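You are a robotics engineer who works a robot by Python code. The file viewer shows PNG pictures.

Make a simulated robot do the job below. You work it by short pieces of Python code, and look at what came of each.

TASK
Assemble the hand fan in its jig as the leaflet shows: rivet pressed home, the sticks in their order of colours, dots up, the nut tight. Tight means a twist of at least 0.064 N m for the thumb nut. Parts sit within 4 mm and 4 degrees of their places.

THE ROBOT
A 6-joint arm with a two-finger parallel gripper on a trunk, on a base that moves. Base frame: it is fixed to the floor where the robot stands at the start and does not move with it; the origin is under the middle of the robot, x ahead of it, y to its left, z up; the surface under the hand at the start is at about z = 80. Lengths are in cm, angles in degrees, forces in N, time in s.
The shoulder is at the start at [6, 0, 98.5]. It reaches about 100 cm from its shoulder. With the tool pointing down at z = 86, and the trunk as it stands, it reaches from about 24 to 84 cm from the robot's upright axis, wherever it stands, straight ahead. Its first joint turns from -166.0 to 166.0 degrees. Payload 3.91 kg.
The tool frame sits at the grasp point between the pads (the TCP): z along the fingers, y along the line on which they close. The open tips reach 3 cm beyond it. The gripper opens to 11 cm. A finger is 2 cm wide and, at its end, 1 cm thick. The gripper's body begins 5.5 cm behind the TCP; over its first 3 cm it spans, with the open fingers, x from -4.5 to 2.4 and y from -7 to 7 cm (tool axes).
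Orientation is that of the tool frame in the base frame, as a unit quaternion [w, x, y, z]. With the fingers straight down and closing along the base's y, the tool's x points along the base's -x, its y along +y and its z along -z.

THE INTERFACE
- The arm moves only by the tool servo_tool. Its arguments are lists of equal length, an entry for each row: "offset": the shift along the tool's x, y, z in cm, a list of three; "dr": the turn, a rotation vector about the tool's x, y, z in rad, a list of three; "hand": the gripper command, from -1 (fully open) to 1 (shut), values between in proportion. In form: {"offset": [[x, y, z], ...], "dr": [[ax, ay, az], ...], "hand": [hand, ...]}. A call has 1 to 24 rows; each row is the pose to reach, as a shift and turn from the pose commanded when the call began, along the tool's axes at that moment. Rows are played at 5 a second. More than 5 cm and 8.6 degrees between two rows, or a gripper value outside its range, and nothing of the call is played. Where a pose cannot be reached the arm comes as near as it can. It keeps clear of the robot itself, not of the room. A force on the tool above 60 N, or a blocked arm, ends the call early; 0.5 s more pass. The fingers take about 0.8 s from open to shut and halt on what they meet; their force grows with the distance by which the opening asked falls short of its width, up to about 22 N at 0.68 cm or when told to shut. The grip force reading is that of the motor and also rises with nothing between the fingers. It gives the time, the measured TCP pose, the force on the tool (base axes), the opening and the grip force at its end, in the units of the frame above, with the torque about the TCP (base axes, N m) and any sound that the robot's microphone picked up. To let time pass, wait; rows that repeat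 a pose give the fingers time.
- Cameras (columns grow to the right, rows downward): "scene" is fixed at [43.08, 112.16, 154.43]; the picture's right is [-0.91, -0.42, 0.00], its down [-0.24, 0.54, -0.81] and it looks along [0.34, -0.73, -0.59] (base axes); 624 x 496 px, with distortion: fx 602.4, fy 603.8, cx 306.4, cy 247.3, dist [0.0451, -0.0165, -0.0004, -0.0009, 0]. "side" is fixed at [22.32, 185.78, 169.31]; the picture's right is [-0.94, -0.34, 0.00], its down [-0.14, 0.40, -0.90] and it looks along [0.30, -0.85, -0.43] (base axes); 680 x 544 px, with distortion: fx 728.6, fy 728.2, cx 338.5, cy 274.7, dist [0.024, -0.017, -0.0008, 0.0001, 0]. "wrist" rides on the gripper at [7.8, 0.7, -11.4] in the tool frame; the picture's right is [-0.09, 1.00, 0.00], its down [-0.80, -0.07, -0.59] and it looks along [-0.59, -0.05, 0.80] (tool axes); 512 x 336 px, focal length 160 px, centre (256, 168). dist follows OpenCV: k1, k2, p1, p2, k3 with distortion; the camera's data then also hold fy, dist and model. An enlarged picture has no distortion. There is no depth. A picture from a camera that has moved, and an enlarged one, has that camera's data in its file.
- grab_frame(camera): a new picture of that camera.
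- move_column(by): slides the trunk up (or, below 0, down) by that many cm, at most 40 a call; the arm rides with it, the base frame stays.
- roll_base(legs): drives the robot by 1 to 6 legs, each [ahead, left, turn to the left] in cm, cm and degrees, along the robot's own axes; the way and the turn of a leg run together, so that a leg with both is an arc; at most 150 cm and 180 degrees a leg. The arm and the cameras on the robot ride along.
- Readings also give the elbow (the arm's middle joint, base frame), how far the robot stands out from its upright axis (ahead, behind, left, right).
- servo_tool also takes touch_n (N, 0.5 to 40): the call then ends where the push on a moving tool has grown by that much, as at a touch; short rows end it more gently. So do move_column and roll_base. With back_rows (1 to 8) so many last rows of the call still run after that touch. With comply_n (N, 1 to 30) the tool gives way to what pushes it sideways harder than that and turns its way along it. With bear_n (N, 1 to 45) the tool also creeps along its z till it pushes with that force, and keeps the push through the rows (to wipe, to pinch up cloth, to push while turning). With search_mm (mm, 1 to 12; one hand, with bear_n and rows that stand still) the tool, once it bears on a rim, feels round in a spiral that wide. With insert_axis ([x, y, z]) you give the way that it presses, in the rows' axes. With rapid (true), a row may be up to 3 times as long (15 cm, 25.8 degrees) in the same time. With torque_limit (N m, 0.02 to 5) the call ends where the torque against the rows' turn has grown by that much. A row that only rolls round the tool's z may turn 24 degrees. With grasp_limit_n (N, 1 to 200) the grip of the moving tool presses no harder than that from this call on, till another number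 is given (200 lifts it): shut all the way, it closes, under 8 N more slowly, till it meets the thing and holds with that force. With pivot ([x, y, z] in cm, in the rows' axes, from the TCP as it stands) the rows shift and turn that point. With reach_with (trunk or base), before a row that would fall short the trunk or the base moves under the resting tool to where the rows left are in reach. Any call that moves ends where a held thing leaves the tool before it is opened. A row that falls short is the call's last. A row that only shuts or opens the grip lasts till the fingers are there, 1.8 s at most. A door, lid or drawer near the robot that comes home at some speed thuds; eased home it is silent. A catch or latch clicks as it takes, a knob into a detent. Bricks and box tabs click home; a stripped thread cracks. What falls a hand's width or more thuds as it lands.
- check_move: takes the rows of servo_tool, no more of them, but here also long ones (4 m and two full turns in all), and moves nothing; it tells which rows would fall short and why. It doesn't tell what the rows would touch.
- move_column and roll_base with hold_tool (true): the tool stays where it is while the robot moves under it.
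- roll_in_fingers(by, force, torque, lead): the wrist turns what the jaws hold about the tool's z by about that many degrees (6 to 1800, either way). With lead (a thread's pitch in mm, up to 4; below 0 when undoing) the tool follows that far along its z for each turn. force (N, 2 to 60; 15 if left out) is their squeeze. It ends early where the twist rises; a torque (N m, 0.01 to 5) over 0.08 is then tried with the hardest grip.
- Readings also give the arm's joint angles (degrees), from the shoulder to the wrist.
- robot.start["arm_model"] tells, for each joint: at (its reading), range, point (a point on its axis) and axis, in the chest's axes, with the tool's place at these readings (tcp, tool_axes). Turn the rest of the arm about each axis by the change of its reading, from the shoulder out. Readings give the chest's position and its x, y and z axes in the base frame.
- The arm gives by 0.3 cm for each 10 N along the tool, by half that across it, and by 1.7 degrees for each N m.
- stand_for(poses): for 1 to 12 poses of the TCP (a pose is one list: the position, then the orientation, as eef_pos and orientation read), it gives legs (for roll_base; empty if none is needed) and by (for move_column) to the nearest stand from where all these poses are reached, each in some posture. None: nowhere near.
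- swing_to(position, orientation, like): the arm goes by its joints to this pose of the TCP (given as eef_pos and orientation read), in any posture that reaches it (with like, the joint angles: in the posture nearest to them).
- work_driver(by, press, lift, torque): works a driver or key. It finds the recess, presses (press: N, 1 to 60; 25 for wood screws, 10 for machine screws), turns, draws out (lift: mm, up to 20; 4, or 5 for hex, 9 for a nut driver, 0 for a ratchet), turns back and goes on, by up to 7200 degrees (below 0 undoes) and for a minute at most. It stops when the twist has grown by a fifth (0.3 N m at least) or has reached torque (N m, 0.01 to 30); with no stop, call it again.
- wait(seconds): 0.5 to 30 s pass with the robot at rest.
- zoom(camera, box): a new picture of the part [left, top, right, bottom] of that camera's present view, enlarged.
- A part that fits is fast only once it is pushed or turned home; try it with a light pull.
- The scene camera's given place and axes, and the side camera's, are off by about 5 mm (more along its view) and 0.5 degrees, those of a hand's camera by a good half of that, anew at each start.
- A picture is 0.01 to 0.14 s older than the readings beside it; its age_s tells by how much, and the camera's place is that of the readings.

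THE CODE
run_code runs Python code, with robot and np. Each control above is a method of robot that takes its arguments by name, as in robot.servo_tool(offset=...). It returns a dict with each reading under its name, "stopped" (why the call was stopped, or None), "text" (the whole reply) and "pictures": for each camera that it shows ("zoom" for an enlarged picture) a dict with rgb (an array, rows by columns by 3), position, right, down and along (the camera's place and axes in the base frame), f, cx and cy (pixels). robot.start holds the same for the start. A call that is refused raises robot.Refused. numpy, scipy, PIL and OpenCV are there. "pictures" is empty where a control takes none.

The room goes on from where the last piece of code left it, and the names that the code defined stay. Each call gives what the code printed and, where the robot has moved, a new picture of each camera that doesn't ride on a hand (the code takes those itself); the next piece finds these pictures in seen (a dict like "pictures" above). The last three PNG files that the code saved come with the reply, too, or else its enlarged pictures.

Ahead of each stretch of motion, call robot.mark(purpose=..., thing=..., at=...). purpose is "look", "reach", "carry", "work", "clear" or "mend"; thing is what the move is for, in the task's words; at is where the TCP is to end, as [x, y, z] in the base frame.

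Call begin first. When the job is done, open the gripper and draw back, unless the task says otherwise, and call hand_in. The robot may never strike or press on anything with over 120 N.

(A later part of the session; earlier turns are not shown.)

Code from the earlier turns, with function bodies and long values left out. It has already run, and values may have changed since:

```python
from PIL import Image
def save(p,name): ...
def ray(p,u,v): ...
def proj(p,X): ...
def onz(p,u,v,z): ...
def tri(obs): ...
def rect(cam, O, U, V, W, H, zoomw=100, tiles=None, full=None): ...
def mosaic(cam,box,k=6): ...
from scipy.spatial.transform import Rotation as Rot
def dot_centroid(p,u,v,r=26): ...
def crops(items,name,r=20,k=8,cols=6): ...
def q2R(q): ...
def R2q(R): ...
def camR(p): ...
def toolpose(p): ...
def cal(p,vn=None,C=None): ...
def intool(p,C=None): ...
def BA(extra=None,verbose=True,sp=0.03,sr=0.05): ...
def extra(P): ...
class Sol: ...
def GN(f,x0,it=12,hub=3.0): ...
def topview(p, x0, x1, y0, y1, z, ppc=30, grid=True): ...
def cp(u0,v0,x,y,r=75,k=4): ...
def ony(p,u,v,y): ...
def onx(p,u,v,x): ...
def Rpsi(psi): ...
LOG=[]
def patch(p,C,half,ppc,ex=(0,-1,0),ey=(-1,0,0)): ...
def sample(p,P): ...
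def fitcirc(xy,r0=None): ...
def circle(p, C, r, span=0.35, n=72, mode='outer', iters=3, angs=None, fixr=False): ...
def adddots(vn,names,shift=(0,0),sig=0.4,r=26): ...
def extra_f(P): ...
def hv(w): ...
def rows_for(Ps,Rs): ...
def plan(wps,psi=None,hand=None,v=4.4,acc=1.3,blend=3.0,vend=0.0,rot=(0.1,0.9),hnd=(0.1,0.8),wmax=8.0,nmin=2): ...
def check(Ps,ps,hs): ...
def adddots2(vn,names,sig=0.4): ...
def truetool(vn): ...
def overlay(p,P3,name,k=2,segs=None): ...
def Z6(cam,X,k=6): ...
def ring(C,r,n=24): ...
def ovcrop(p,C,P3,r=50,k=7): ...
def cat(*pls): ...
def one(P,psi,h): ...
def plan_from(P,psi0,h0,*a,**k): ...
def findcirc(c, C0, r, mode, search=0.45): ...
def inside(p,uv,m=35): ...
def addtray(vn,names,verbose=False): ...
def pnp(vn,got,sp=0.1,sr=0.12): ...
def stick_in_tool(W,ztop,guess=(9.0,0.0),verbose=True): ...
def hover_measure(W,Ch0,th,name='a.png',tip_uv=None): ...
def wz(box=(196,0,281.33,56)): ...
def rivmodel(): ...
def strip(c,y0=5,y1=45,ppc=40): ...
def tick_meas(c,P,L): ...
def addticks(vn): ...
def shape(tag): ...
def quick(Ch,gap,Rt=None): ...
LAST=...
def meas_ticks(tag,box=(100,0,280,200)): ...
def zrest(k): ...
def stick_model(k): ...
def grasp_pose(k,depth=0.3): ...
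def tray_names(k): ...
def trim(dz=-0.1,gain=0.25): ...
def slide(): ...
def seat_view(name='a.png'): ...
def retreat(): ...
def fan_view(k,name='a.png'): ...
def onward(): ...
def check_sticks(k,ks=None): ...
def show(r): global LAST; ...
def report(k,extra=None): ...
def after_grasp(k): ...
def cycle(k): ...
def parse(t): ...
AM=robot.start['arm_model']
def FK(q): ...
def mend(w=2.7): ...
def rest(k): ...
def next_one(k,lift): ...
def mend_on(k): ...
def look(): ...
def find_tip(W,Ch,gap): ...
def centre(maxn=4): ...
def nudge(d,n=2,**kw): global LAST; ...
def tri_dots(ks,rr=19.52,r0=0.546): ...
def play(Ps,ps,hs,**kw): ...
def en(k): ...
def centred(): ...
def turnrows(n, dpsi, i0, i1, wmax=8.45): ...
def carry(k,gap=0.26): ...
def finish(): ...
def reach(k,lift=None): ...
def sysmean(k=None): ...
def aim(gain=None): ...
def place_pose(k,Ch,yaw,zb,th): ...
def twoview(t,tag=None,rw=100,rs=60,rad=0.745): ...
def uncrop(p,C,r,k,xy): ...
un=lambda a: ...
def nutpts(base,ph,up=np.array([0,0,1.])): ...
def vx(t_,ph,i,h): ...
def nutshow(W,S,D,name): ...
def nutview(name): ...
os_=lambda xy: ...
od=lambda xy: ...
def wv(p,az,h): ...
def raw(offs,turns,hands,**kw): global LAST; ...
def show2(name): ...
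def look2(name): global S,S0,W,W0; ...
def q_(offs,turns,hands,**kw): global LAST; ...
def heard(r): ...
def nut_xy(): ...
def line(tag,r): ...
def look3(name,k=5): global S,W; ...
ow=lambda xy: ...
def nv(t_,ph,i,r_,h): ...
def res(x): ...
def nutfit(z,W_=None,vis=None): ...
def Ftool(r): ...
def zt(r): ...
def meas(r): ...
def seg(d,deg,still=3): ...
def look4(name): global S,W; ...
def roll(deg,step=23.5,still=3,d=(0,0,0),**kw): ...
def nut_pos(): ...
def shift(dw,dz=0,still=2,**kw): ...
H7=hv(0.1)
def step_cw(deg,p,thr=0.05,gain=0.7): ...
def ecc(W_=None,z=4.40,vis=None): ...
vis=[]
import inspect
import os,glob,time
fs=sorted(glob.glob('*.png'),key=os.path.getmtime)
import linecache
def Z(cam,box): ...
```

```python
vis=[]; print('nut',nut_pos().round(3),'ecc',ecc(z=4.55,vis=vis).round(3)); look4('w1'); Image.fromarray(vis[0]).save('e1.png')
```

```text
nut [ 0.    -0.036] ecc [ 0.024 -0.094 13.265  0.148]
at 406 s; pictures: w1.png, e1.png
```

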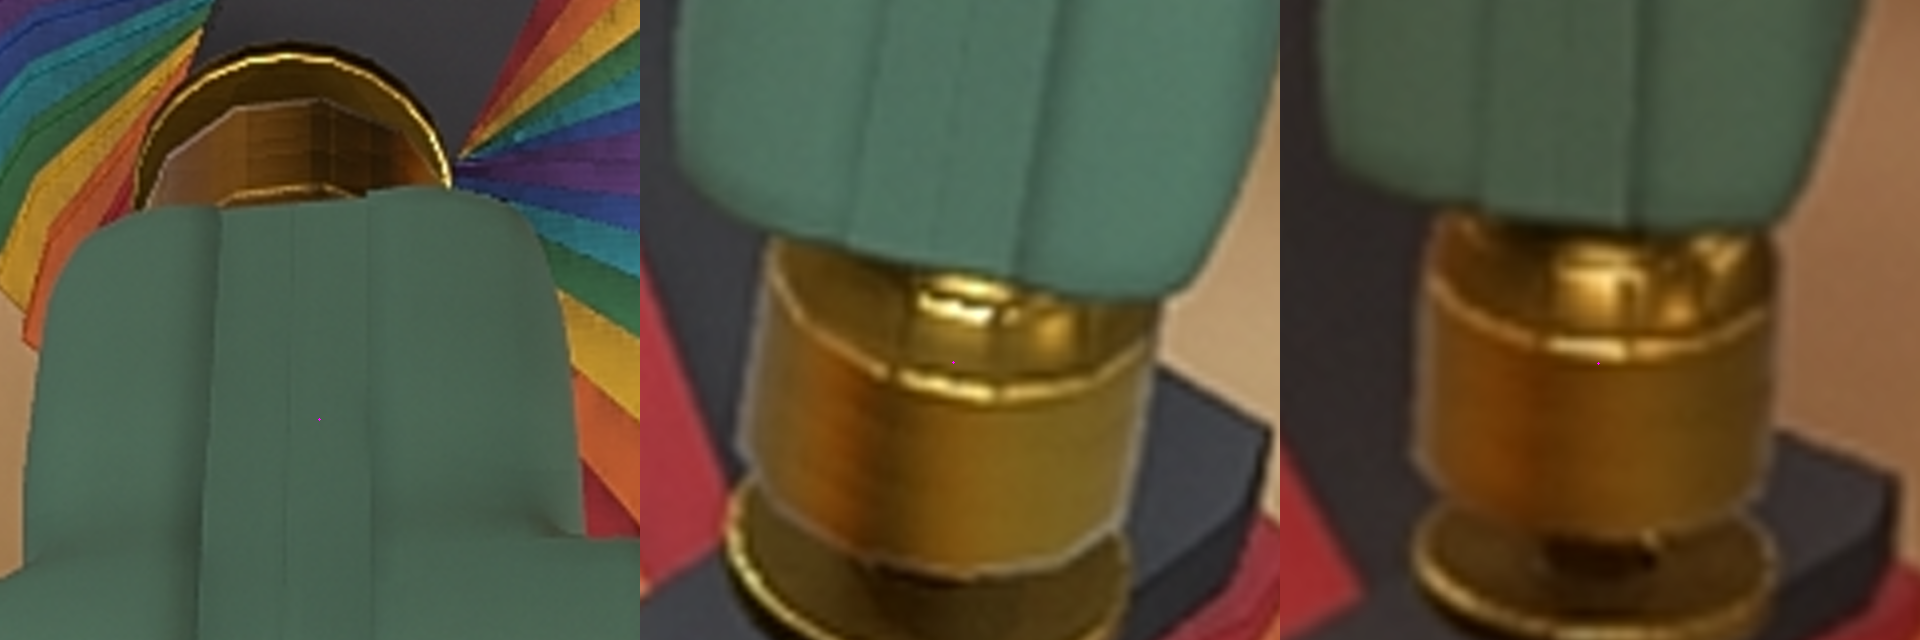

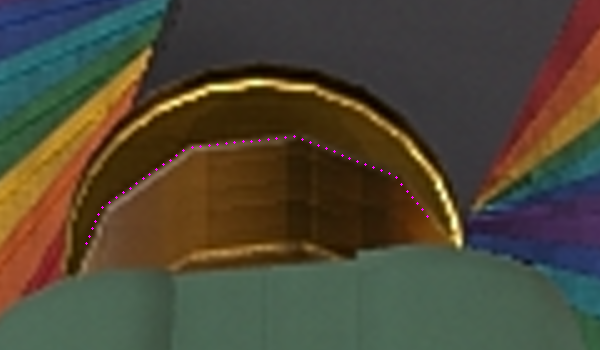

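```python
robot.mark(purpose='mend',thing='thumb nut (centre the fingertips over it)',at=[57.2,26.2,90.25])
r=roll(0,still=1,d=(0.0,-0.09,0.10))
vis=[]; print('nut',nut_pos().round(3),'ecc',ecc(z=4.50,vis=vis).round(3)); look4('w1')
```

```text
t 406.7 d [ 0.   -0.09  0.1 ] turn 0 j6 153.6 F [ 1.4 -0.4  2.5] tool [-0.53  1.37 -2.49] T [0.02, -0.03, -0.03] open 0.0 [ 23.89  26.1  -21.78] [] 
nut [-0.048  0.005] ecc [ 0.035 -0.052 14.45   0.15 ]
at 407 s; pictures: scene, side, w1.png
```

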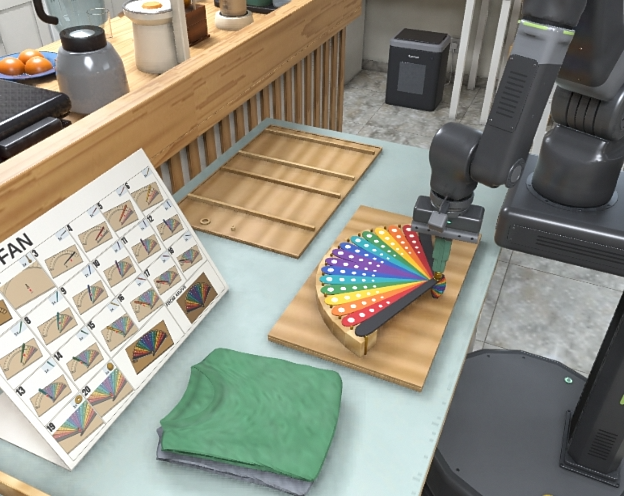

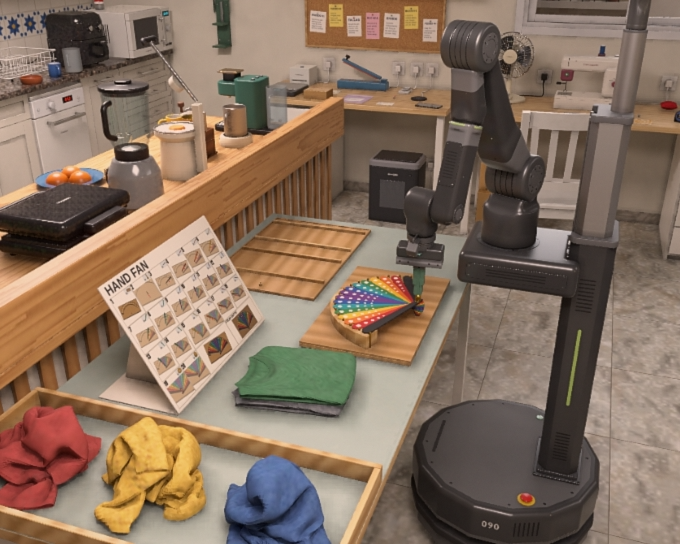

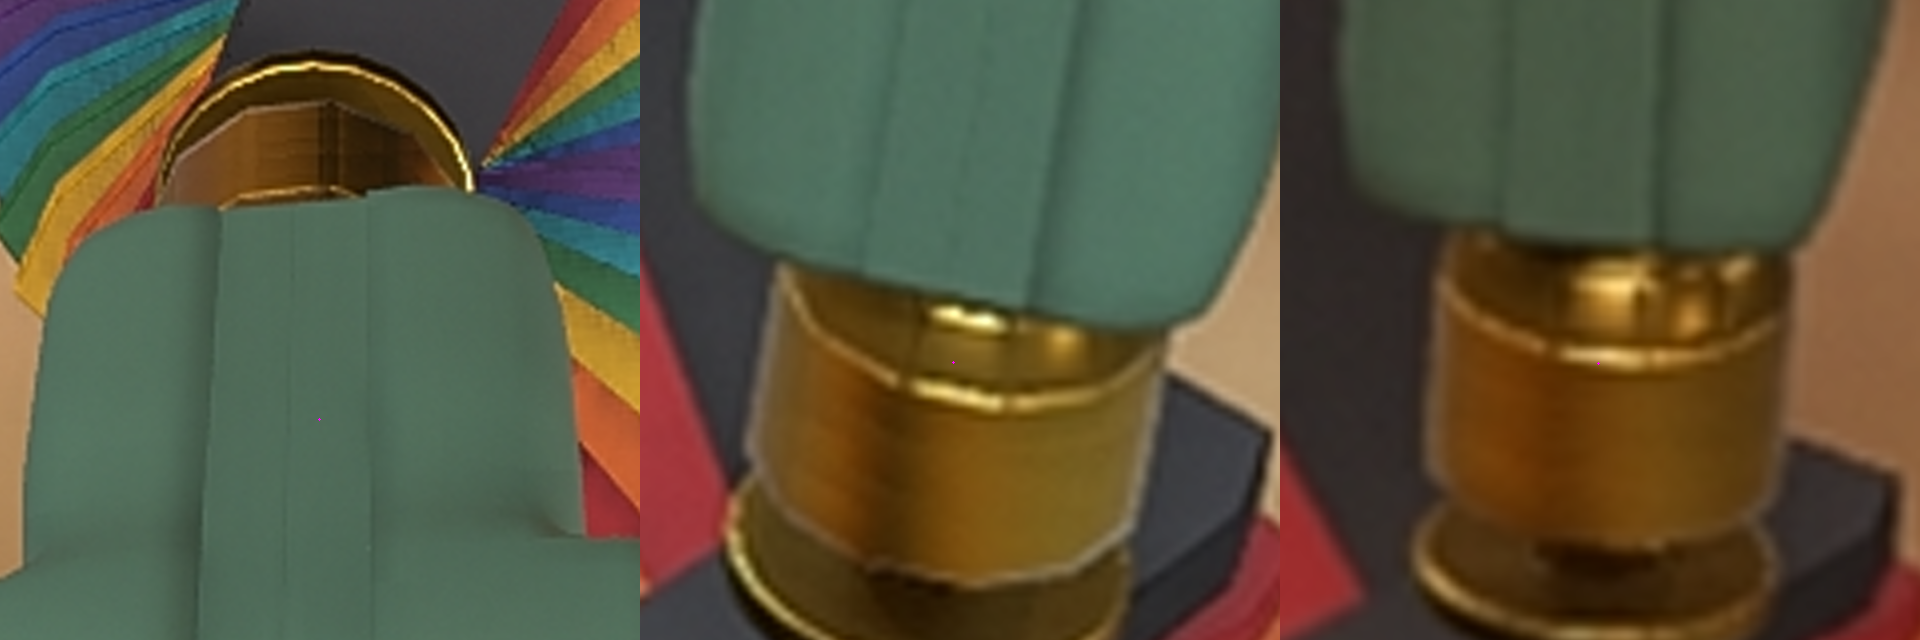

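```python
def W_(s=1.0):
    global LAST
    r=robot.wait(seconds=s); LOG.append(r['text']); LAST=r
    print('t %.1f'%r['time_s'],'F',r.get('mean force',r['force']),'T',r['ft_torque'],heard(r)); return r
waitm=W_; del W_
r=waitm(1.0); print(r['text'])
```

```text
t 407.7 F [0.08, 0.32, 3.39] T [0.01, -0.01, -0.01] []
time_s: 407.7
eef_pos: [57.2, 26.37, 90.18]
orientation: [0.002, 0.675, 0.738, 0.001]
force: [-0.2, 0.3, 3.8]
mean force: [0.08, 0.32, 3.39]
ft_torque: [0.01, -0.01, -0.01]
opening: 0.0
grip_force: 15.7
joint angles: [-67.7, 43.5, 0.0, 120.8, -1.1, 15.6, 153.6]
elbow: [49.07, 23.97, 146.39]
trunk travel left (down, up): [-53.5, 0.5]
robot x, y, heading: [33.52, 0.11, -0.0]
stands out: [29.7, 28.0, 36.6, 28.0]
chest position: [33.31, 0.12, 111.95]
chest axes: [[1.0, 0.0001, 0.0], [-0.0001, 1.0, -0.0012], [0.0, 0.0012, 1.0]]
at 408 s; pictures: scene, side
```

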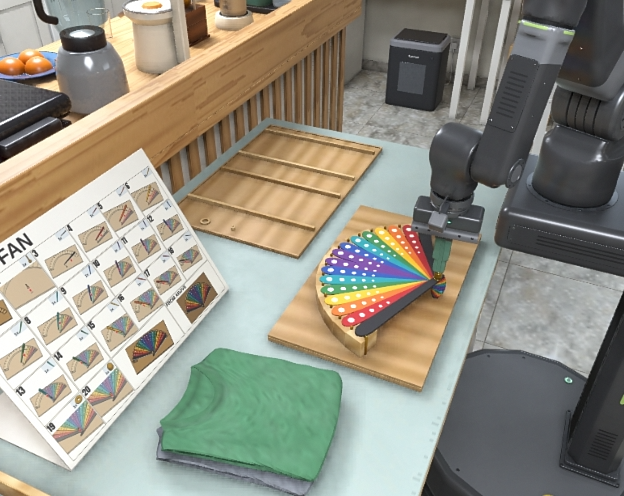

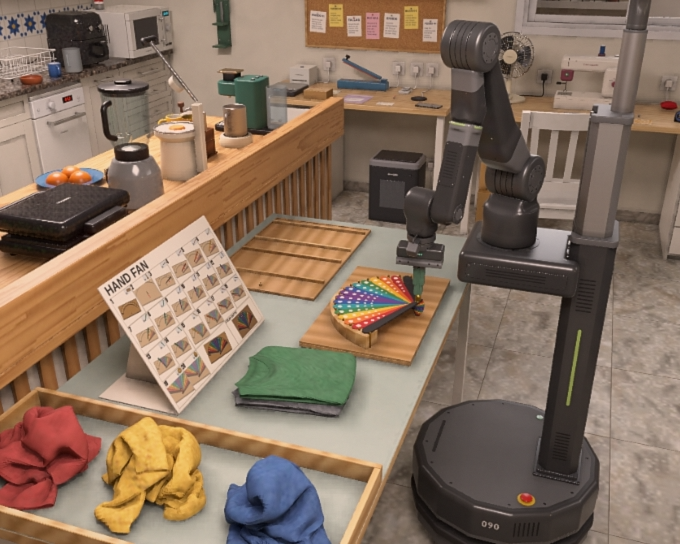

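```python
r=roll(0,still=1,d=(0.0,0,-0.2))
vis=[]; print('nut',nut_pos().round(3),'ecc',ecc(z=4.50,vis=vis).round(3)); look4('w1')
```

```text
t 408.3 d [ 0.   0.  -0.2] turn 0 j6 153.6 F [-0.2 -0.1 -0.4] tool [-0.08 -0.21  0.4 ] T [-0.01, -0.01, -0.02] open 0.0 [ 23.83  26.1  -21.63] [] 
nut [-0.002 -0.03 ] ecc [ 0.091  0.076 14.416  0.149]
at 408 s; pictures: scene, side, w1.png
```

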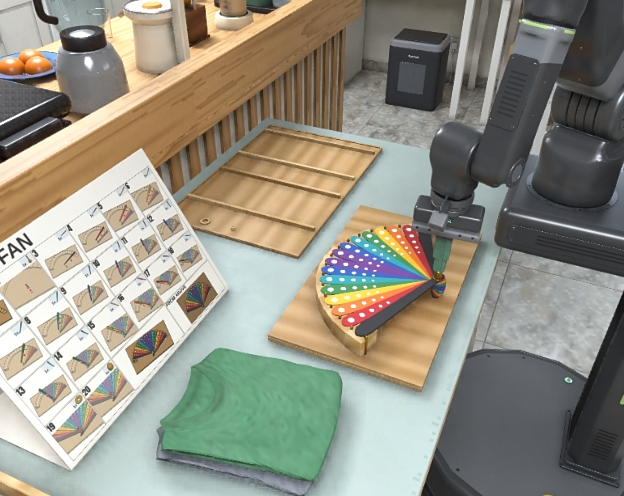

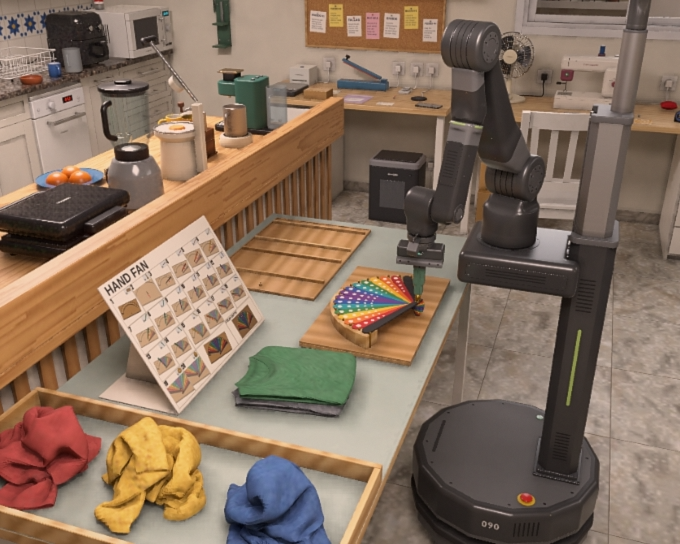

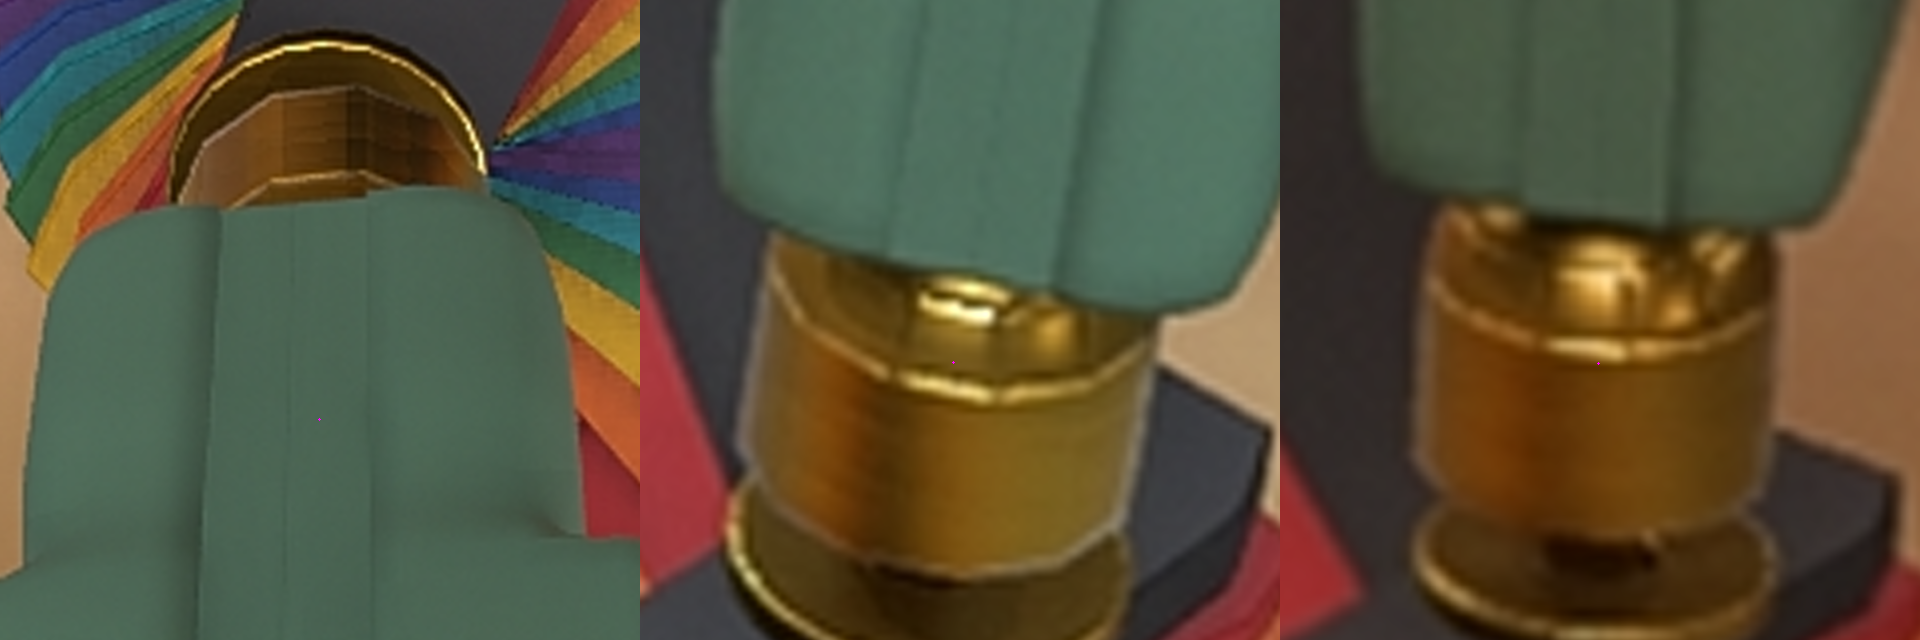

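```python
for i_,t_ in enumerate(LOG):
    if i_<119: continue
    d_={l.split(':')[0]:l.split(':',1)[1] for l in t_.split('\n') if ':' in l}
    print(i_,d_['time_s'],d_['joint angles'],d_['eef_pos'],d_['orientation'],d_['chest position'],d_.get('elbow'),d_.get('mean force',d_['force']),d_.get('heard',''))
print(AM)
```

```text
]  [57.42, 26.56, 88.49]  [0.001, 0.89, 0.456, 0.001]  [33.25, 0.14, 111.99]  [49.88, 25.43, 145.23]  [0.3, 0.0, -0.1] 
147  357.1  [-67.4, 46.6, 0.0, 120.2, -0.8, 13.4, -166.2]  [57.45, 26.54, 88.46]  [0.002, 0.89, 0.456, 0.0]  [33.24, 0.14, 111.99]  [50.14, 25.54, 145.37]  [-0.23, 0.04, 0.43] 
148  358.4  [-67.6, 46.6, 0.0, 120.5, -1.3, 12.9, -120.5]  [57.44, 26.39, 88.59]  [0.002, 0.997, 0.08, 0.001]  [33.26, 0.14, 111.99]  [49.74, 25.66, 144.94]  [0.26, -0.46, 0.1]  pop
149  361.8  [-67.7, 43.9, 0.0, 120.5, -0.6, 15.4, -48.9]  [57.25, 26.44, 89.96]  [-0.002, 0.854, -0.521, 0.001]  [33.14, -0.01, 111.96]  [49.44, 24.63, 146.39]  [0.4, -0.4, 39.7] 
150  362.7  [-67.5, 44.1, 0.0, 120.5, -0.4, 15.0, -71.1]  [57.4, 26.36, 90.02]  [-0.003, 0.937, -0.35, 0.001]  [33.13, -0.02, 111.95]  [49.15, 24.29, 146.3]  [-0.49, -0.11, 37.83] 
151  363.8  [-67.5, 44.1, 0.0, 120.5, -0.8, 15.2, -92.8]  [57.43, 26.34, 89.98]  [-0.002, 0.986, -0.164, 0.003]  [33.13, -0.01, 111.95]  [49.55, 24.37, 146.37]  [-0.76, -0.05, 36.67] 
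152  365.0  [-67.8, 44.7, 0.0, 120.8, -2.2, 14.1, -113.2]  [57.25, 26.39, 89.52]  [-0.001, 1.0, 0.027, 0.006]  [33.16, 0.01, 111.94]  [49.59, 24.74, 146.0]  [-0.16, -0.59, 28.37] 
153  365.9  [-67.5, 44.6, 0.0, 120.4, -0.7, 14.7, -136.8]  [57.25, 26.38, 89.52]  [0.001, 0.976, 0.216, 0.003]  [33.17, 0.01, 111.94]  [49.53, 24.73, 145.84]  [0.17, -0.77, 28.09] 
154  366.9  [-67.6, 44.6, 0.0, 120.6, -1.0, 14.3, -158.6]  [57.25, 26.38, 89.51]  [-0.001, 0.916, 0.4, 0.004]  [33.16, 0.01, 111.94]  [49.53, 24.73, 145.84]  [0.19, -0.5, 27.55] 
155  370.6  [-67.5, 45.3, 0.0, 120.4, -0.7, 14.0, 5.8]  [57.24, 26.5, 89.13]  [0.003, -0.517, 0.856, -0.002]  [33.23, 0.04, 112.07]  [49.7, 25.1, 145.76]  [-0.5, 0.4, 13.8] 
156  371.6  [-67.7, 45.5, 0.0, 120.6, -1.8, 13.8, -25.7]  [57.2, 26.45, 89.14]  [-0.003, 0.739, -0.674, 0.004]  [33.22, 0.03, 112.06]  [49.44, 24.94, 145.7]  [-0.11, -0.16, 13.05] 
157  372.7  [-67.6, 45.5, 0.0, 120.5, -0.9, 13.7, -59.8]  [57.16, 26.47, 89.11]  [-0.002, 0.9, -0.435, 0.001]  [33.22, 0.03, 112.06]  [49.44, 24.94, 145.7]  [-0.26, -0.22, 13.12] 
158  373.8  [-67.6, 45.5, 0.0, 120.5, -0.6, 13.7, -92.9]  [57.15, 26.44, 89.11]  [-0.002, 0.986, -0.164, 0.002]  [33.23, 0.03, 112.06]  [49.68, 25.23, 145.59]  [-0.63, -0.35, 10.01] 
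159  375.1  [-67.5, 45.5, 0.0, 120.5, -0.5, 13.8, -126.3]  [57.18, 26.43, 89.1]  [-0.002, 0.992, 0.124, 0.001]  [33.23, 0.04, 112.06]  [49.68, 25.23, 145.59]  [-0.65, -0.51, 10.11] 
160  376.2  [-67.6, 45.5, 0.0, 120.6, -0.7, 13.5, -158.9]  [57.18, 26.42, 89.1]  [-0.001, 0.916, 0.4, 0.004]  [33.24, 0.04, 112.06]  [49.68, 25.23, 145.59]  [0.55, -0.24, 10.05] 
161  380.6  [-67.6, 43.7, 0.0, 120.4, -0.7, 15.6, 167.3]  [57.23, 26.41, 90.17]  [0.001, 0.761, 0.649, 0.003]  [33.32, 0.07, 112.06]  [49.34, 24.44, 146.56]  [0.4, -0.1, 30.4] 
162  381.7  [-67.5, 43.6, 0.0, 120.4, -0.2, 15.9, 120.8]  [57.21, 26.37, 90.17]  [0.001, 0.446, 0.895, 0.001]  [33.32, 0.07, 112.02]  [49.29, 23.93, 146.57]  [-0.4, -0.69, 29.14] 
163  382.8  [-67.6, 43.6, 0.0, 120.7, -1.0, 15.2, 75.7]  [57.23, 26.36, 90.17]  [0.004, 0.062, 0.998, 0.002]  [33.32, 0.07, 112.02]  [49.02, 24.27, 146.4]  [-0.14, -0.2, 28.43] 
164  383.9  [-67.6, 43.6, 0.0, 120.9, -1.5, 15.0, 30.1]  [57.26, 26.43, 90.13]  [0.006, -0.334, 0.943, 0.001]  [33.32, 0.06, 112.03]  [49.02, 24.27, 146.4]  [0.34, -0.6, 30.94] 
165  385.0  [-67.6, 43.6, 0.0, 120.6, -0.8, 15.4, -16.7]  [57.24, 26.47, 90.12]  [0.005, -0.675, 0.738, 0.0]  [33.32, 0.07, 112.02]  [49.02, 24.27, 146.4]  [0.52, -0.29, 30.92] 
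166  386.2  [-67.7, 43.6, 0.0, 120.8, -1.4, 15.0, -61.7]  [57.33, 26.5, 90.12]  [-0.005, 0.909, -0.417, 0.003]  [33.33, 0.08, 112.02]  [49.02, 24.27, 146.4]  [0.24, 0.43, 27.29] 
167  387.3  [-67.7, 43.6, 0.0, 120.8, -1.0, 15.1, -108.1]  [57.29, 26.46, 90.13]  [-0.003, 1.0, -0.028, 0.005]  [33.32, 0.08, 112.02]  [49.02, 24.27, 146.4]  [-0.31, 0.19, 27.31] 
168  388.4  [-67.5, 43.6, 0.0, 120.5, -0.1, 15.6, -155.4]  [57.32, 26.48, 90.12]  [-0.002, 0.931, 0.366, 0.002]  [33.33, 0.07, 112.02]  [49.25, 23.83, 146.45]  [-0.93, 0.09, 27.82] 
169  390.3  [-67.7, 42.8, 0.0, 120.8, -1.3, 16.2, -54.2]  [57.29, 26.37, 90.48]  [0.0, 0.88, -0.476, 0.003]  [33.32, 0.18, 111.94]  [48.81, 23.8, 146.5]  [0.3, -0.1, 0.2] 
170  391.9  [-67.5, 43.0, 0.0, 120.7, -0.7, 16.2, -169.4]  [57.28, 26.37, 90.44]  [0.001, 0.877, 0.481, 0.002]  [33.33, 0.19, 111.94]  [49.35, 23.65, 146.9]  [-0.3, 0.8, -0.2] 
171  394.0  [-67.5, 43.6, 0.0, 120.6, -0.2, 15.5, -169.6]  [57.22, 26.44, 90.13]  [-0.001, 0.878, 0.479, 0.003]  [33.19, 0.13, 112.05]  [48.99, 24.21, 146.49]  [-1.01, 0.39, 32.84] 
172  394.8  [-67.5, 43.6, 0.0, 120.6, -0.2, 15.5, -169.7]  [57.23, 26.44, 90.13]  [-0.001, 0.878, 0.479, 0.002]  [33.18, 0.12, 112.04]  [48.99, 24.21, 146.49]  [-0.85, 0.75, 32.53] 
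173  395.5  [-67.2, 43.6, 0.0, 120.5, 0.0, 15.6, -170.1]  [57.25, 26.32, 90.16]  [-0.001, 0.878, 0.479, 0.002]  [33.18, 0.12, 112.04]  [49.33, 24.15, 147.06]  [-1.01, 0.74, 34.75] 
174  396.2  [-67.2, 43.6, 0.0, 120.5, 0.0, 15.6, -170.1]  [57.25, 26.32, 90.16]  [-0.001, 0.878, 0.479, 0.002]  [33.18, 0.12, 112.04]  [49.33, 24.15, 147.06]  [-1.16, 0.09, 34.52] 
175  396.9  [-67.2, 43.6, 0.0, 120.5, 0.0, 15.6, -170.1]  [57.25, 26.32, 90.16]  [-0.001, 0.878, 0.479, 0.002]  [33.18, 0.12, 112.04]  [49.33, 24.15, 147.06]  [-1.38, 0.73, 34.29] 
176  398.3  [-67.4, 43.6, 0.0, 120.8, -0.4, 15.0, -123.6]  [57.36, 26.3, 90.1]  [-0.004, 0.995, 0.099, 0.004]  [33.2, 0.14, 112.04]  [49.22, 24.4, 146.53]  [-0.66, 0.79, 31.23] 
177  399.4  [-67.1, 43.6, 0.0, 120.8, -0.2, 14.8, -78.2]  [57.33, 26.29, 90.05]  [-0.008, 0.955, -0.297, 0.002]  [33.21, 0.14, 112.03]  [49.23, 24.05, 146.7]  [-0.31, 0.96, 30.5] 
178  400.5  [-67.4, 43.6, 0.0, 120.8, -0.5, 15.0, -31.6]  [57.28, 26.17, 90.11]  [-0.006, 0.763, -0.646, -0.001]  [33.22, 0.13, 112.04]  [49.12, 24.1, 146.52]  [0.94, 0.12, 30.59] 
179  401.6  [-67.8, 43.7, 0.0, 121.0, -2.3, 15.2, 16.7]  [57.18, 26.36, 90.19]  [0.004, -0.449, 0.893, -0.004]  [33.21, 0.13, 112.04]  [49.12, 24.19, 146.5]  [0.84, -0.43, 30.66] 
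180  402.7  [-67.5, 43.6, 0.0, 120.7, -0.5, 15.4, 60.5]  [57.22, 26.2, 90.08]  [0.003, -0.065, 0.998, 0.001]  [33.22, 0.13, 112.03]  [49.1, 24.23, 146.63]  [0.38, -0.28, 27.97] 
181  403.8  [-67.7, 43.7, 0.0, 120.8, -0.9, 15.3, 107.1]  [56.99, 26.28, 90.12]  [0.002, 0.331, 0.944, 0.002]  [33.21, 0.13, 112.03]  [49.05, 24.21, 146.57]  [0.12, -0.92, 28.12] 
182  405.1  [-67.5, 43.7, 0.0, 120.6, -0.5, 15.5, 152.8]  [57.23, 26.23, 90.18]  [0.001, 0.674, 0.739, 0.002]  [33.21, 0.14, 112.03]  [49.08, 23.9, 146.46]  [-1.24, 0.05, 29.61] 
183  406.1  [-67.5, 43.3, 0.0, 120.7, -1.0, 15.8, 153.4]  [57.32, 26.24, 90.31]  [0.002, 0.675, 0.738, 0.001]  [33.32, 0.13, 111.95]  [49.15, 23.87, 146.67]  [0.03, -0.14, 0.11] 
184  406.7  [-67.6, 43.5, 0.0, 120.8, -1.1, 15.6, 153.6]  [57.2, 26.36, 90.19]  [0.002, 0.675, 0.738, 0.001]  [33.31, 0.12, 111.96]  [49.07, 23.97, 146.39]  [1.4, -0.4, 2.5] 
185  407.7  [-67.7, 43.5, 0.0, 120.8, -1.1, 15.6, 153.6]  [57.2, 26.37, 90.18]  [0.002, 0.675, 0.738, 0.001]  [33.31, 0.12, 111.95]  [49.07, 23.97, 146.39]  [0.08, 0.32, 3.39] 
186  408.3  [-67.7, 43.2, 0.0, 120.9, -1.0, 15.7, 153.6]  [57.17, 26.32, 90.24]  [0.002, 0.675, 0.738, 0.001]  [33.32, 0.13, 111.95]  [49.39, 23.98, 146.83]  [-0.2, -0.1, -0.4] 
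{'at': [-48.12, 33.53, 0.0, 63.53, 0.01, 82.93, 48.11], 'range': [[-164.0, 164.0], [-84.0, 118.0], [0.0, 0.0], [2.0, 152.0], [-164.0, 164.0], [-115.0, 115.0], [-172.0, 172.0]], 'point': [[5.94, -0.1, -17.98], [5.93, -0.13, 0.02], [10.67, 5.16, 10.78], [18.97, 14.4, 38.65], [26.2, 22.46, 32.29], [47.27, 36.21, 29.32], [47.27, 36.22, 22.32]], 'axis': [[0.0008, 0.0013, -1.0], [-0.7445, 0.6676, 0.0003], [0.0, 0.0, 0.0], [-0.7445, 0.6676, 0.0003], [0.6626, 0.739, -0.1214], [-0.7445, 0.6676, 0.0004], [0.0008, 0.0016, -1.0]], 'slides': [False, False, False, False, False, False, False], 'tcp': [47.28, 36.24, 8.82], 'tool_axes': [[-1.0, -0.0001, -0.0008], [-0.0001, 1.0, 0.0016], [0.0008, 0.0016, -1.0]]}
at 408 s; pictures: none, as the robot has not moved
```

```python
for i_,t_ in enumerate(LOG):
    if i_<119 or i_>147: continue
    d_={l.split(':')[0]:l.split(':',1)[1] for l in t_.split('\n') if ':' in l}
    Rm=q2R(eval(d_['orientation'])); Rf=FK(eval(d_['joint angles']))[1]
    print(i_,d_['time_s'],d_['joint angles'],d_['eef_pos'],np.degrees(Rm[:2,2]).round(2),np.degrees(Rf[:2,2]).round(2),d_['chest position'],d_.get('mean force',d_['force']),d_.get('heard',''))
for i_,t_ in enumerate(LOG):
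    if i_<148: continue
    d_={l.split(':')[0]:l.split(':',1)[1] for l in t_.split('\n') if ':' in l}
    Rm=q2R(eval(d_['orientation'])); Rf=FK(eval(d_['joint angles']))[1]
    print(i_,eval(d_['joint angles'])[6],np.degrees(Rm[:2,2]).round(2),np.degrees(Rf[:2,2]).round(2))
```

```text
119  299.4  [-28.8, 66.2, 0.0, 67.5, 0.1, 46.2, -77.3]  [95.16, 23.28, 84.75] [ 0.09 -0.07] [0.1  0.19]  [33.51, 0.06, 112.06]  [-0.6, -0.6, 0.5] 
120  301.0  [-28.8, 67.2, 0.0, 67.8, -0.1, 44.7, -77.1]  [94.9, 23.2, 83.68] [0.16 0.02] [0.34 0.16]  [33.51, 0.07, 112.06]  [-0.9, 0.0, -0.5] 
121  305.1  [-67.5, 44.8, 0.0, 120.8, -0.8, 14.2, -37.8]  [57.25, 26.4, 89.37] [0.32 0.05] [0.3  0.19]  [33.31, 0.2, 112.03]  [0.6, -0.1, -0.3] 
122  307.1  [-67.5, 45.9, 0.0, 120.7, -1.1, 13.1, -37.5]  [57.23, 26.2, 88.93] [0.32 0.05] [0.39 0.26]  [33.3, 0.2, 112.03]  [0.0, -0.8, 1.2]  pop
123  308.0  [-67.5, 46.1, 0.0, 120.6, -0.9, 13.1, -37.8]  [57.23, 26.19, 88.88] [0.32 0.05] [0.31 0.19]  [33.26, 0.17, 112.04]  [-0.11, 0.55, 9.52] 
124  309.0  [-67.5, 46.4, 0.0, 120.6, -1.0, 12.8, -37.6]  [57.29, 26.27, 88.63] [0.32 0.05] [0.32 0.18]  [33.26, 0.17, 112.04]  [0.21, 0.02, 13.35] 
125  311.9  [-67.4, 46.4, 0.0, 120.5, -0.6, 13.0, 142.3]  [57.3, 26.27, 88.62] [ 0.25 -0.05] [0.21 0.12]  [33.29, 0.19, 112.04]  [-0.4, 0.3, 5.5] 
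126  312.5  [-67.4, 45.8, 0.0, 120.6, -0.6, 13.5, 142.1]  [57.49, 26.27, 88.73] [0.16 0.02] [0.21 0.12]  [33.29, 0.2, 112.03]  [-1.5, 0.2, -1.1] 
127  313.6  [-67.7, 46.5, 0.0, 120.6, -1.4, 12.9, 143.0]  [57.16, 26.38, 88.53] [ 0.25 -0.05] [ 0.33 -0.04]  [33.27, 0.16, 112.06]  [0.3, -0.5, 10.8] 
128  316.1  [-67.6, 47.4, 0.0, 120.6, -1.3, 11.6, 90.7]  [57.24, 26.34, 88.08] [0.38 0.16] [0.44 0.35]  [33.27, 0.16, 112.04]  [-1.9, -1.5, 11.3] 
129  316.9  [-67.5, 47.6, 0.0, 120.5, -1.2, 11.4, 90.6]  [57.22, 26.34, 88.04] [0.42 0.38] [0.45 0.45]  [33.16, -0.04, 111.99]  [-1.6, -0.4, 27.0] 
130  319.9  [-67.6, 43.7, 0.0, 120.8, -1.0, 15.5, 90.6]  [57.23, 26.26, 90.08] [0.36 0.05] [ 0.29 -0.02]  [33.15, -0.04, 112.0]  [-0.4, -1.1, 27.1] 
131  322.9  [-67.3, 43.5, 0.0, 120.4, -0.1, 15.9, -135.6]  [57.38, 26.3, 90.13] [0.2  0.16] [0.14 0.25]  [33.16, -0.06, 111.97]  [-0.1, -0.5, 29.0]  snap
132  326.5  [-67.4, 43.6, 0.0, 120.4, 0.3, 15.6, 164.1]  [57.22, 26.34, 90.11] [0.1  0.24] [0.12 0.48]  [33.15, -0.03, 111.97]  [0.1, -0.2, 26.1]  pop
133  330.0  [-67.6, 43.5, 0.0, 120.8, -1.5, 15.5, -155.8]  [57.32, 26.35, 90.18] [ 0.51 -0.04] [0.49 0.12]  [33.17, -0.06, 111.97]  [2.0, -1.0, 29.7]  snap
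134  330.6  [-67.6, 43.4, 0.0, 120.7, -1.5, 15.9, -155.9]  [57.34, 26.36, 90.19] [ 0.41 -0.08] [ 0.42 -0.07]  [33.25, 0.08, 111.93]  [-0.4, -1.1, 9.6] 
135  334.7  [-67.5, 43.5, 0.0, 120.5, -0.7, 16.1, 169.2]  [57.29, 26.36, 90.12] [ 0.31 -0.19] [ 0.18 -0.09]  [33.28, 0.1, 111.95]  [-0.2, -0.2, 5.1]  pop
136  336.3  [-67.6, 43.5, 0.0, 120.6, -1.0, 16.1, 168.6]  [57.29, 26.3, 90.12] [ 0.15 -0.18] [ 0.22 -0.21]  [33.28, 0.1, 111.95]  [0.5, -0.2, 4.1] 
137  337.5  [-67.4, 43.4, 0.0, 120.4, 0.0, 16.0, 166.2]  [57.34, 26.33, 90.12] [0.09 0.07] [0.12 0.26]  [33.28, 0.1, 111.96]  [-0.1, -0.4, 4.0] 
138  339.0  [-67.7, 43.5, 0.0, 120.7, -1.4, 15.7, 161.9]  [57.33, 26.32, 90.12] [ 0.4  -0.25] [0.43 0.03]  [33.27, 0.1, 111.96]  [-0.4, -0.9, 4.6] 
139  340.5  [-67.6, 43.5, 0.0, 120.5, -0.8, 15.9, 155.3]  [57.23, 26.42, 90.18] [0.16 0.  ] [0.28 0.09]  [33.28, 0.1, 111.95]  [-0.1, -0.5, 5.0] 
140  341.7  [-67.8, 43.5, 0.0, 120.7, -1.6, 15.7, 136.4]  [57.19, 26.38, 90.18] [ 0.45 -0.16] [0.48 0.01]  [33.26, 0.09, 111.96]  [0.0, -0.1, 6.7] 
141  343.2  [-67.6, 43.5, 0.0, 120.6, -0.8, 15.7, 115.2]  [57.23, 26.37, 90.18] [ 0.32 -0.14] [0.32 0.18]  [33.27, 0.09, 111.96]  [0.6, -0.2, 7.0] 
142  345.9  [-67.5, 47.7, 0.0, 120.6, -1.5, 11.2, 90.7]  [57.3, 26.38, 87.85] [0.56 0.48] [0.5  0.43]  [33.2, -0.08, 112.05]  [-1.9, -0.8, 37.4] 
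143  346.7  [-67.7, 47.8, 0.0, 120.7, -2.2, 10.9, 91.7]  [57.25, 26.4, 87.83] [0.78 0.43] [0.66 0.48]  [33.09, -0.09, 111.9]  [1.4, -3.4, 53.8] 
144  352.1  [-67.4, 43.5, 0.0, 120.6, -0.3, 15.6, -166.4]  [57.19, 26.25, 90.18] [0.15 0.21] [0.23 0.33]  [33.23, -0.08, 112.02]  [-2.1, -2.0, 31.4]  snap
145  354.2  [-67.4, 46.5, 0.0, 120.4, -0.6, 13.0, -166.3]  [57.35, 26.21, 88.5] [ 0.15 -0.05] [0.21 0.12]  [33.26, 0.14, 111.99]  [-0.3, 0.0, -1.1] 
146  354.7  [-67.4, 46.5, 0.0, 120.3, -0.6, 13.0, -166.3]  [57.42, 26.56, 88.49] [ 0.15 -0.05] [0.24 0.21]  [33.25, 0.14, 111.99]  [0.3, 0.0, -0.1] 
147  357.1  [-67.4, 46.6, 0.0, 120.2, -0.8, 13.4, -166.2]  [57.45, 26.54, 88.46] [ 0.1 -0.2] [ 0.14 -0.18]  [33.24, 0.14, 111.99]  [-0.23, 0.04, 0.43] 
148 -120.5 [ 0.13 -0.22] [ 0.31 -0.03]
149 -48.9 [0.22 0.14] [0.27 0.2 ]
150 -71.1 [0.23 0.28] [0.29 0.41]
151 -92.8 [0.38 0.17] [0.31 0.18]
152 -113.2 [0.68 0.13] [0.69 0.26]
153 -136.8 [ 0.36 -0.04] [0.32 0.29]
154 -158.6 [0.37 0.29] [0.46 0.45]
155 5.8 [ 0.41 -0.02] [0.31 0.29]
156 -25.7 [ 0.57 -0.05] [0.48 0.01]
157 -59.8 [0.2  0.16] [0.35 0.28]
158 -92.9 [0.26 0.19] [0.29 0.3 ]
159 -126.3 [0.09 0.24] [0.23 0.22]
160 -158.9 [0.37 0.29] [0.35 0.39]
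161 167.3 [0.34 0.14] [0.33 0.29]
162 120.8 [0.15 0.05] [0.13 0.15]
163 75.7 [0.47 0.2 ] [0.48 0.44]
164 30.1 [0.61 0.34] [0.59 0.4 ]
165 -16.7 [0.42 0.39] [0.39 0.37]
166 -61.7 [0.55 0.38] [0.61 0.5 ]
167 -108.1 [0.58 0.33] [0.47 0.44]
168 -155.4 [0.13 0.3 ] [0.18 0.35]
169 -54.2 [ 0.3  -0.16] [0.45 0.13]
170 -169.4 [0.26 0.01] [0.26 0.1 ]
171 -169.6 [0.25 0.27] [0.21 0.34]
172 -169.7 [0.15 0.21] [0.21 0.34]
173 -170.1 [0.15 0.21] [0.16 0.36]
174 -170.1 [0.15 0.21] [0.16 0.36]
175 -170.1 [0.15 0.21] [0.16 0.36]
176 -123.6 [0.41 0.5 ] [0.37 0.59]
177 -78.2 [0.49 0.81] [0.4 0.8]
178 -31.6 [0.36 0.6 ] [0.39 0.58]
179 16.7 [ 0.62 -0.2 ] [ 0.64 -0.05]
180 60.5 [0.34 0.14] [0.28 0.31]
181 107.1 [0.29 0.14] [0.34 0.18]
182 152.8 [0.24 0.09] [0.24 0.21]
183 153.4 [ 0.25 -0.07] [0.37 0.16]
184 153.6 [ 0.25 -0.07] [0.35 0.06]
185 153.6 [ 0.25 -0.07] [0.35 0.06]
186 153.6 [ 0.25 -0.07] [0.37 0.16]
at 408 s; pictures: none, as the robot has not moved
```

```python
def state(z=4.50):
    r=LAST; e=ecc(z=z)
    print('t %.1f'%r['time_s'],'ecc',e[:3].round(3),'eef',r['eef_pos'],'elbow',r['elbow'],r['joint angles'],'F',r.get('mean force',r['force']),heard(r),r['stopped'] or ''); return e
def creep(d,n,still=1,**kw):
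    d=np.array(d,float); return q_([d*min(k+1,n)/n for k in range(n+still)],[0]*(n+still),[H7]*(n+still),**kw)
e0=state()
creep((0,0.012,0),4); e1=state()
creep((0,0.03,0),10); e2=state()
```

```text
t 408.3 ecc [ 0.092  0.076 14.283] eef [57.17, 26.32, 90.24] elbow [49.39, 23.98, 146.83] [-67.7, 43.2, 0.0, 120.9, -1.0, 15.7, 153.6] F [-0.2, -0.1, -0.4] [] 
t 409.4 ecc [ 0.122  0.024 15.113] eef [57.23, 26.28, 90.43] elbow [49.29, 23.91, 146.75] [-67.6, 43.1, 0.0, 120.9, -1.0, 15.9, 153.5] F [-0.05, 0.28, -0.16] [] 
t 411.7 ecc [ 0.122  0.024 15.112] eef [57.23, 26.27, 90.42] elbow [49.29, 23.91, 146.75] [-67.6, 43.1, 0.0, 120.9, -1.0, 15.8, 153.5] F [0.09, 0.28, -0.28] []
at 412 s; pictures: scene, side, 1361_zoom.png, 1363_zoom.png, 1365_zoom.png
```

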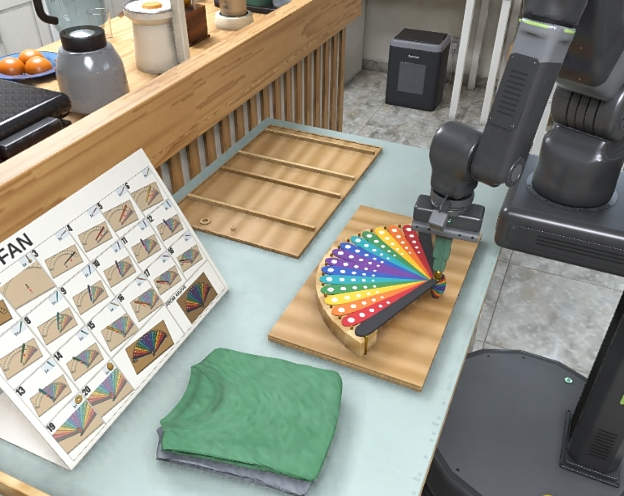

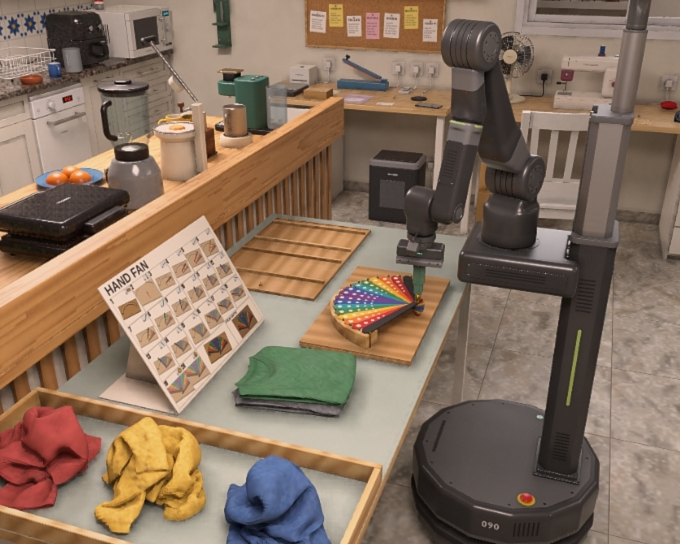

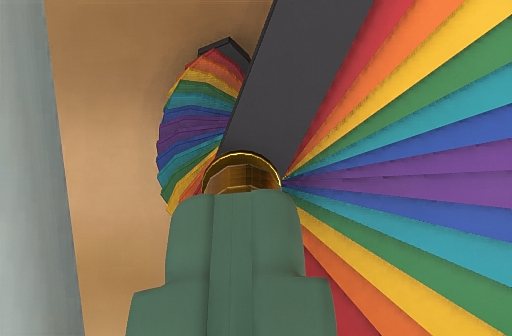

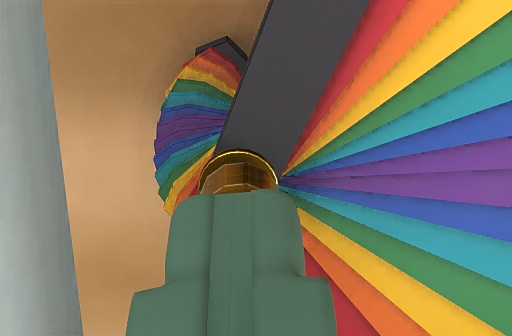

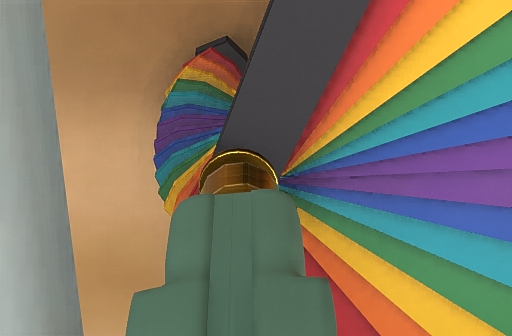

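```python
def go(tip=(0,0),deg=0,step=23.5,still=2,hand=None,L=3.2,quiet=False,**kw):
    # lean the tool so that the fingertips move by tip (tool x,y, cm), then roll about the new axis; no shift of the TCP
    global LAST
    h=H7 if hand is None else hand
    R0=Rot.from_rotvec([-tip[1]/L,tip[0]/L,0]); rows=[]
    if np.linalg.norm(tip)>0: rows.append(R0.as_rotvec())
    n=int(np.ceil(abs(deg)/step))
    assert not (len(rows) and abs(deg)>170)
    for k in range(1,n+1):
        a=np.radians(deg*k/n); rows.append((R0*Rot.from_rotvec([0,0,a])).as_rotvec() if np.linalg.norm(tip)>0 else np.array([0,0,a]))
    if not rows: rows=[np.zeros(3)]
    rows+=[rows[-1]]*still
    r=robot.servo_tool(offset=[[0,0,0]]*len(rows),dr=[list(map(float,v)) for v in rows],hand=[float(h)]*len(rows),**kw); LAST=r; LOG.append(r['text'])
    if not quiet: rep(r,'tip %s turn %g'%(np.round(tip,3),deg))
    return r
def rep(r,tag=''):
    Rm=q2R(r['orientation']); print('t %.1f'%r['time_s'],tag,'j6',r['joint angles'][6],'F',r.get('mean force',r['force']),'T',r['ft_torque'],'tilt',np.degrees(Rm[:2,2]).round(2),'eef',r['eef_pos'],'open',r['opening'],heard(r),r['stopped'] or '')
def col(by,**kw):
    global LAST
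    r=robot.move_column(by=float(by),**kw); LAST=r; LOG.append(r['text']); rep(r,'col %g'%by); return r
robot.mark(purpose='mend',thing='rivet (press it home through the thumb nut)',at=[57.22,26.25,90.15])
go(tip=(0.04,0.02),still=1); e=state()
r=col(-0.35); print(r['text']); print('nut',nut_pos().round(3)); e=state(4.42); look4('w1')
```

```text
t 412.2 tip [0.04 0.02] turn 0 j6 153.5 F [0.2, -0.1, 0.3] T [-0.02, 0.02, 0.02] tilt [0.46 0.51] eef [57.27, 26.2, 90.29] open 0.0 [] 
t 412.2 ecc [ 0.129 -0.022 14.612] eef [57.27, 26.2, 90.29] elbow [49.23, 23.57, 146.85] [-67.5, 43.1, 0.0, 121.3, -1.0, 14.8, 153.5] F [0.2, -0.1, 0.3] [] 
t 412.8 col -0.35 j6 153.4 F [0.8, -0.1, 5.0] T [0.0, -0.01, -0.01] tilt [0.46 0.67] eef [57.17, 26.04, 90.19] open 0.0 [] 
time_s: 412.8
eef_pos: [57.17, 26.04, 90.19]
orientation: [-0.001, 0.675, 0.738, 0.007]
force: [0.8, -0.1, 5.0]
ft_torque: [0.0, -0.01, -0.01]
opening: 0.0
grip_force: 15.3
joint angles: [-67.5, 42.8, 0.0, 121.4, -1.0, 15.0, 153.4]
elbow: [49.17, 23.56, 146.39]
trunk travel left (down, up): [-53.2, 0.8]
robot x, y, heading: [33.52, 0.11, -0.0]
stands out: [29.6, 28.0, 36.3, 28.0]
chest position: [33.26, 0.09, 111.51]
chest axes: [[1.0, 0.0001, 0.0001], [-0.0001, 1.0, -0.001], [-0.0001, 0.001, 1.0]]
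nut [-0.033 -0.017]
t 412.8 ecc [ 0.115 -0.007 14.241] eef [57.17, 26.04, 90.19] elbow [49.17, 23.56, 146.39] [-67.5, 42.8, 0.0, 121.4, -1.0, 15.0, 153.4] F [0.8, -0.1, 5.0] []
at 413 s; pictures: scene, side, w1.png
```

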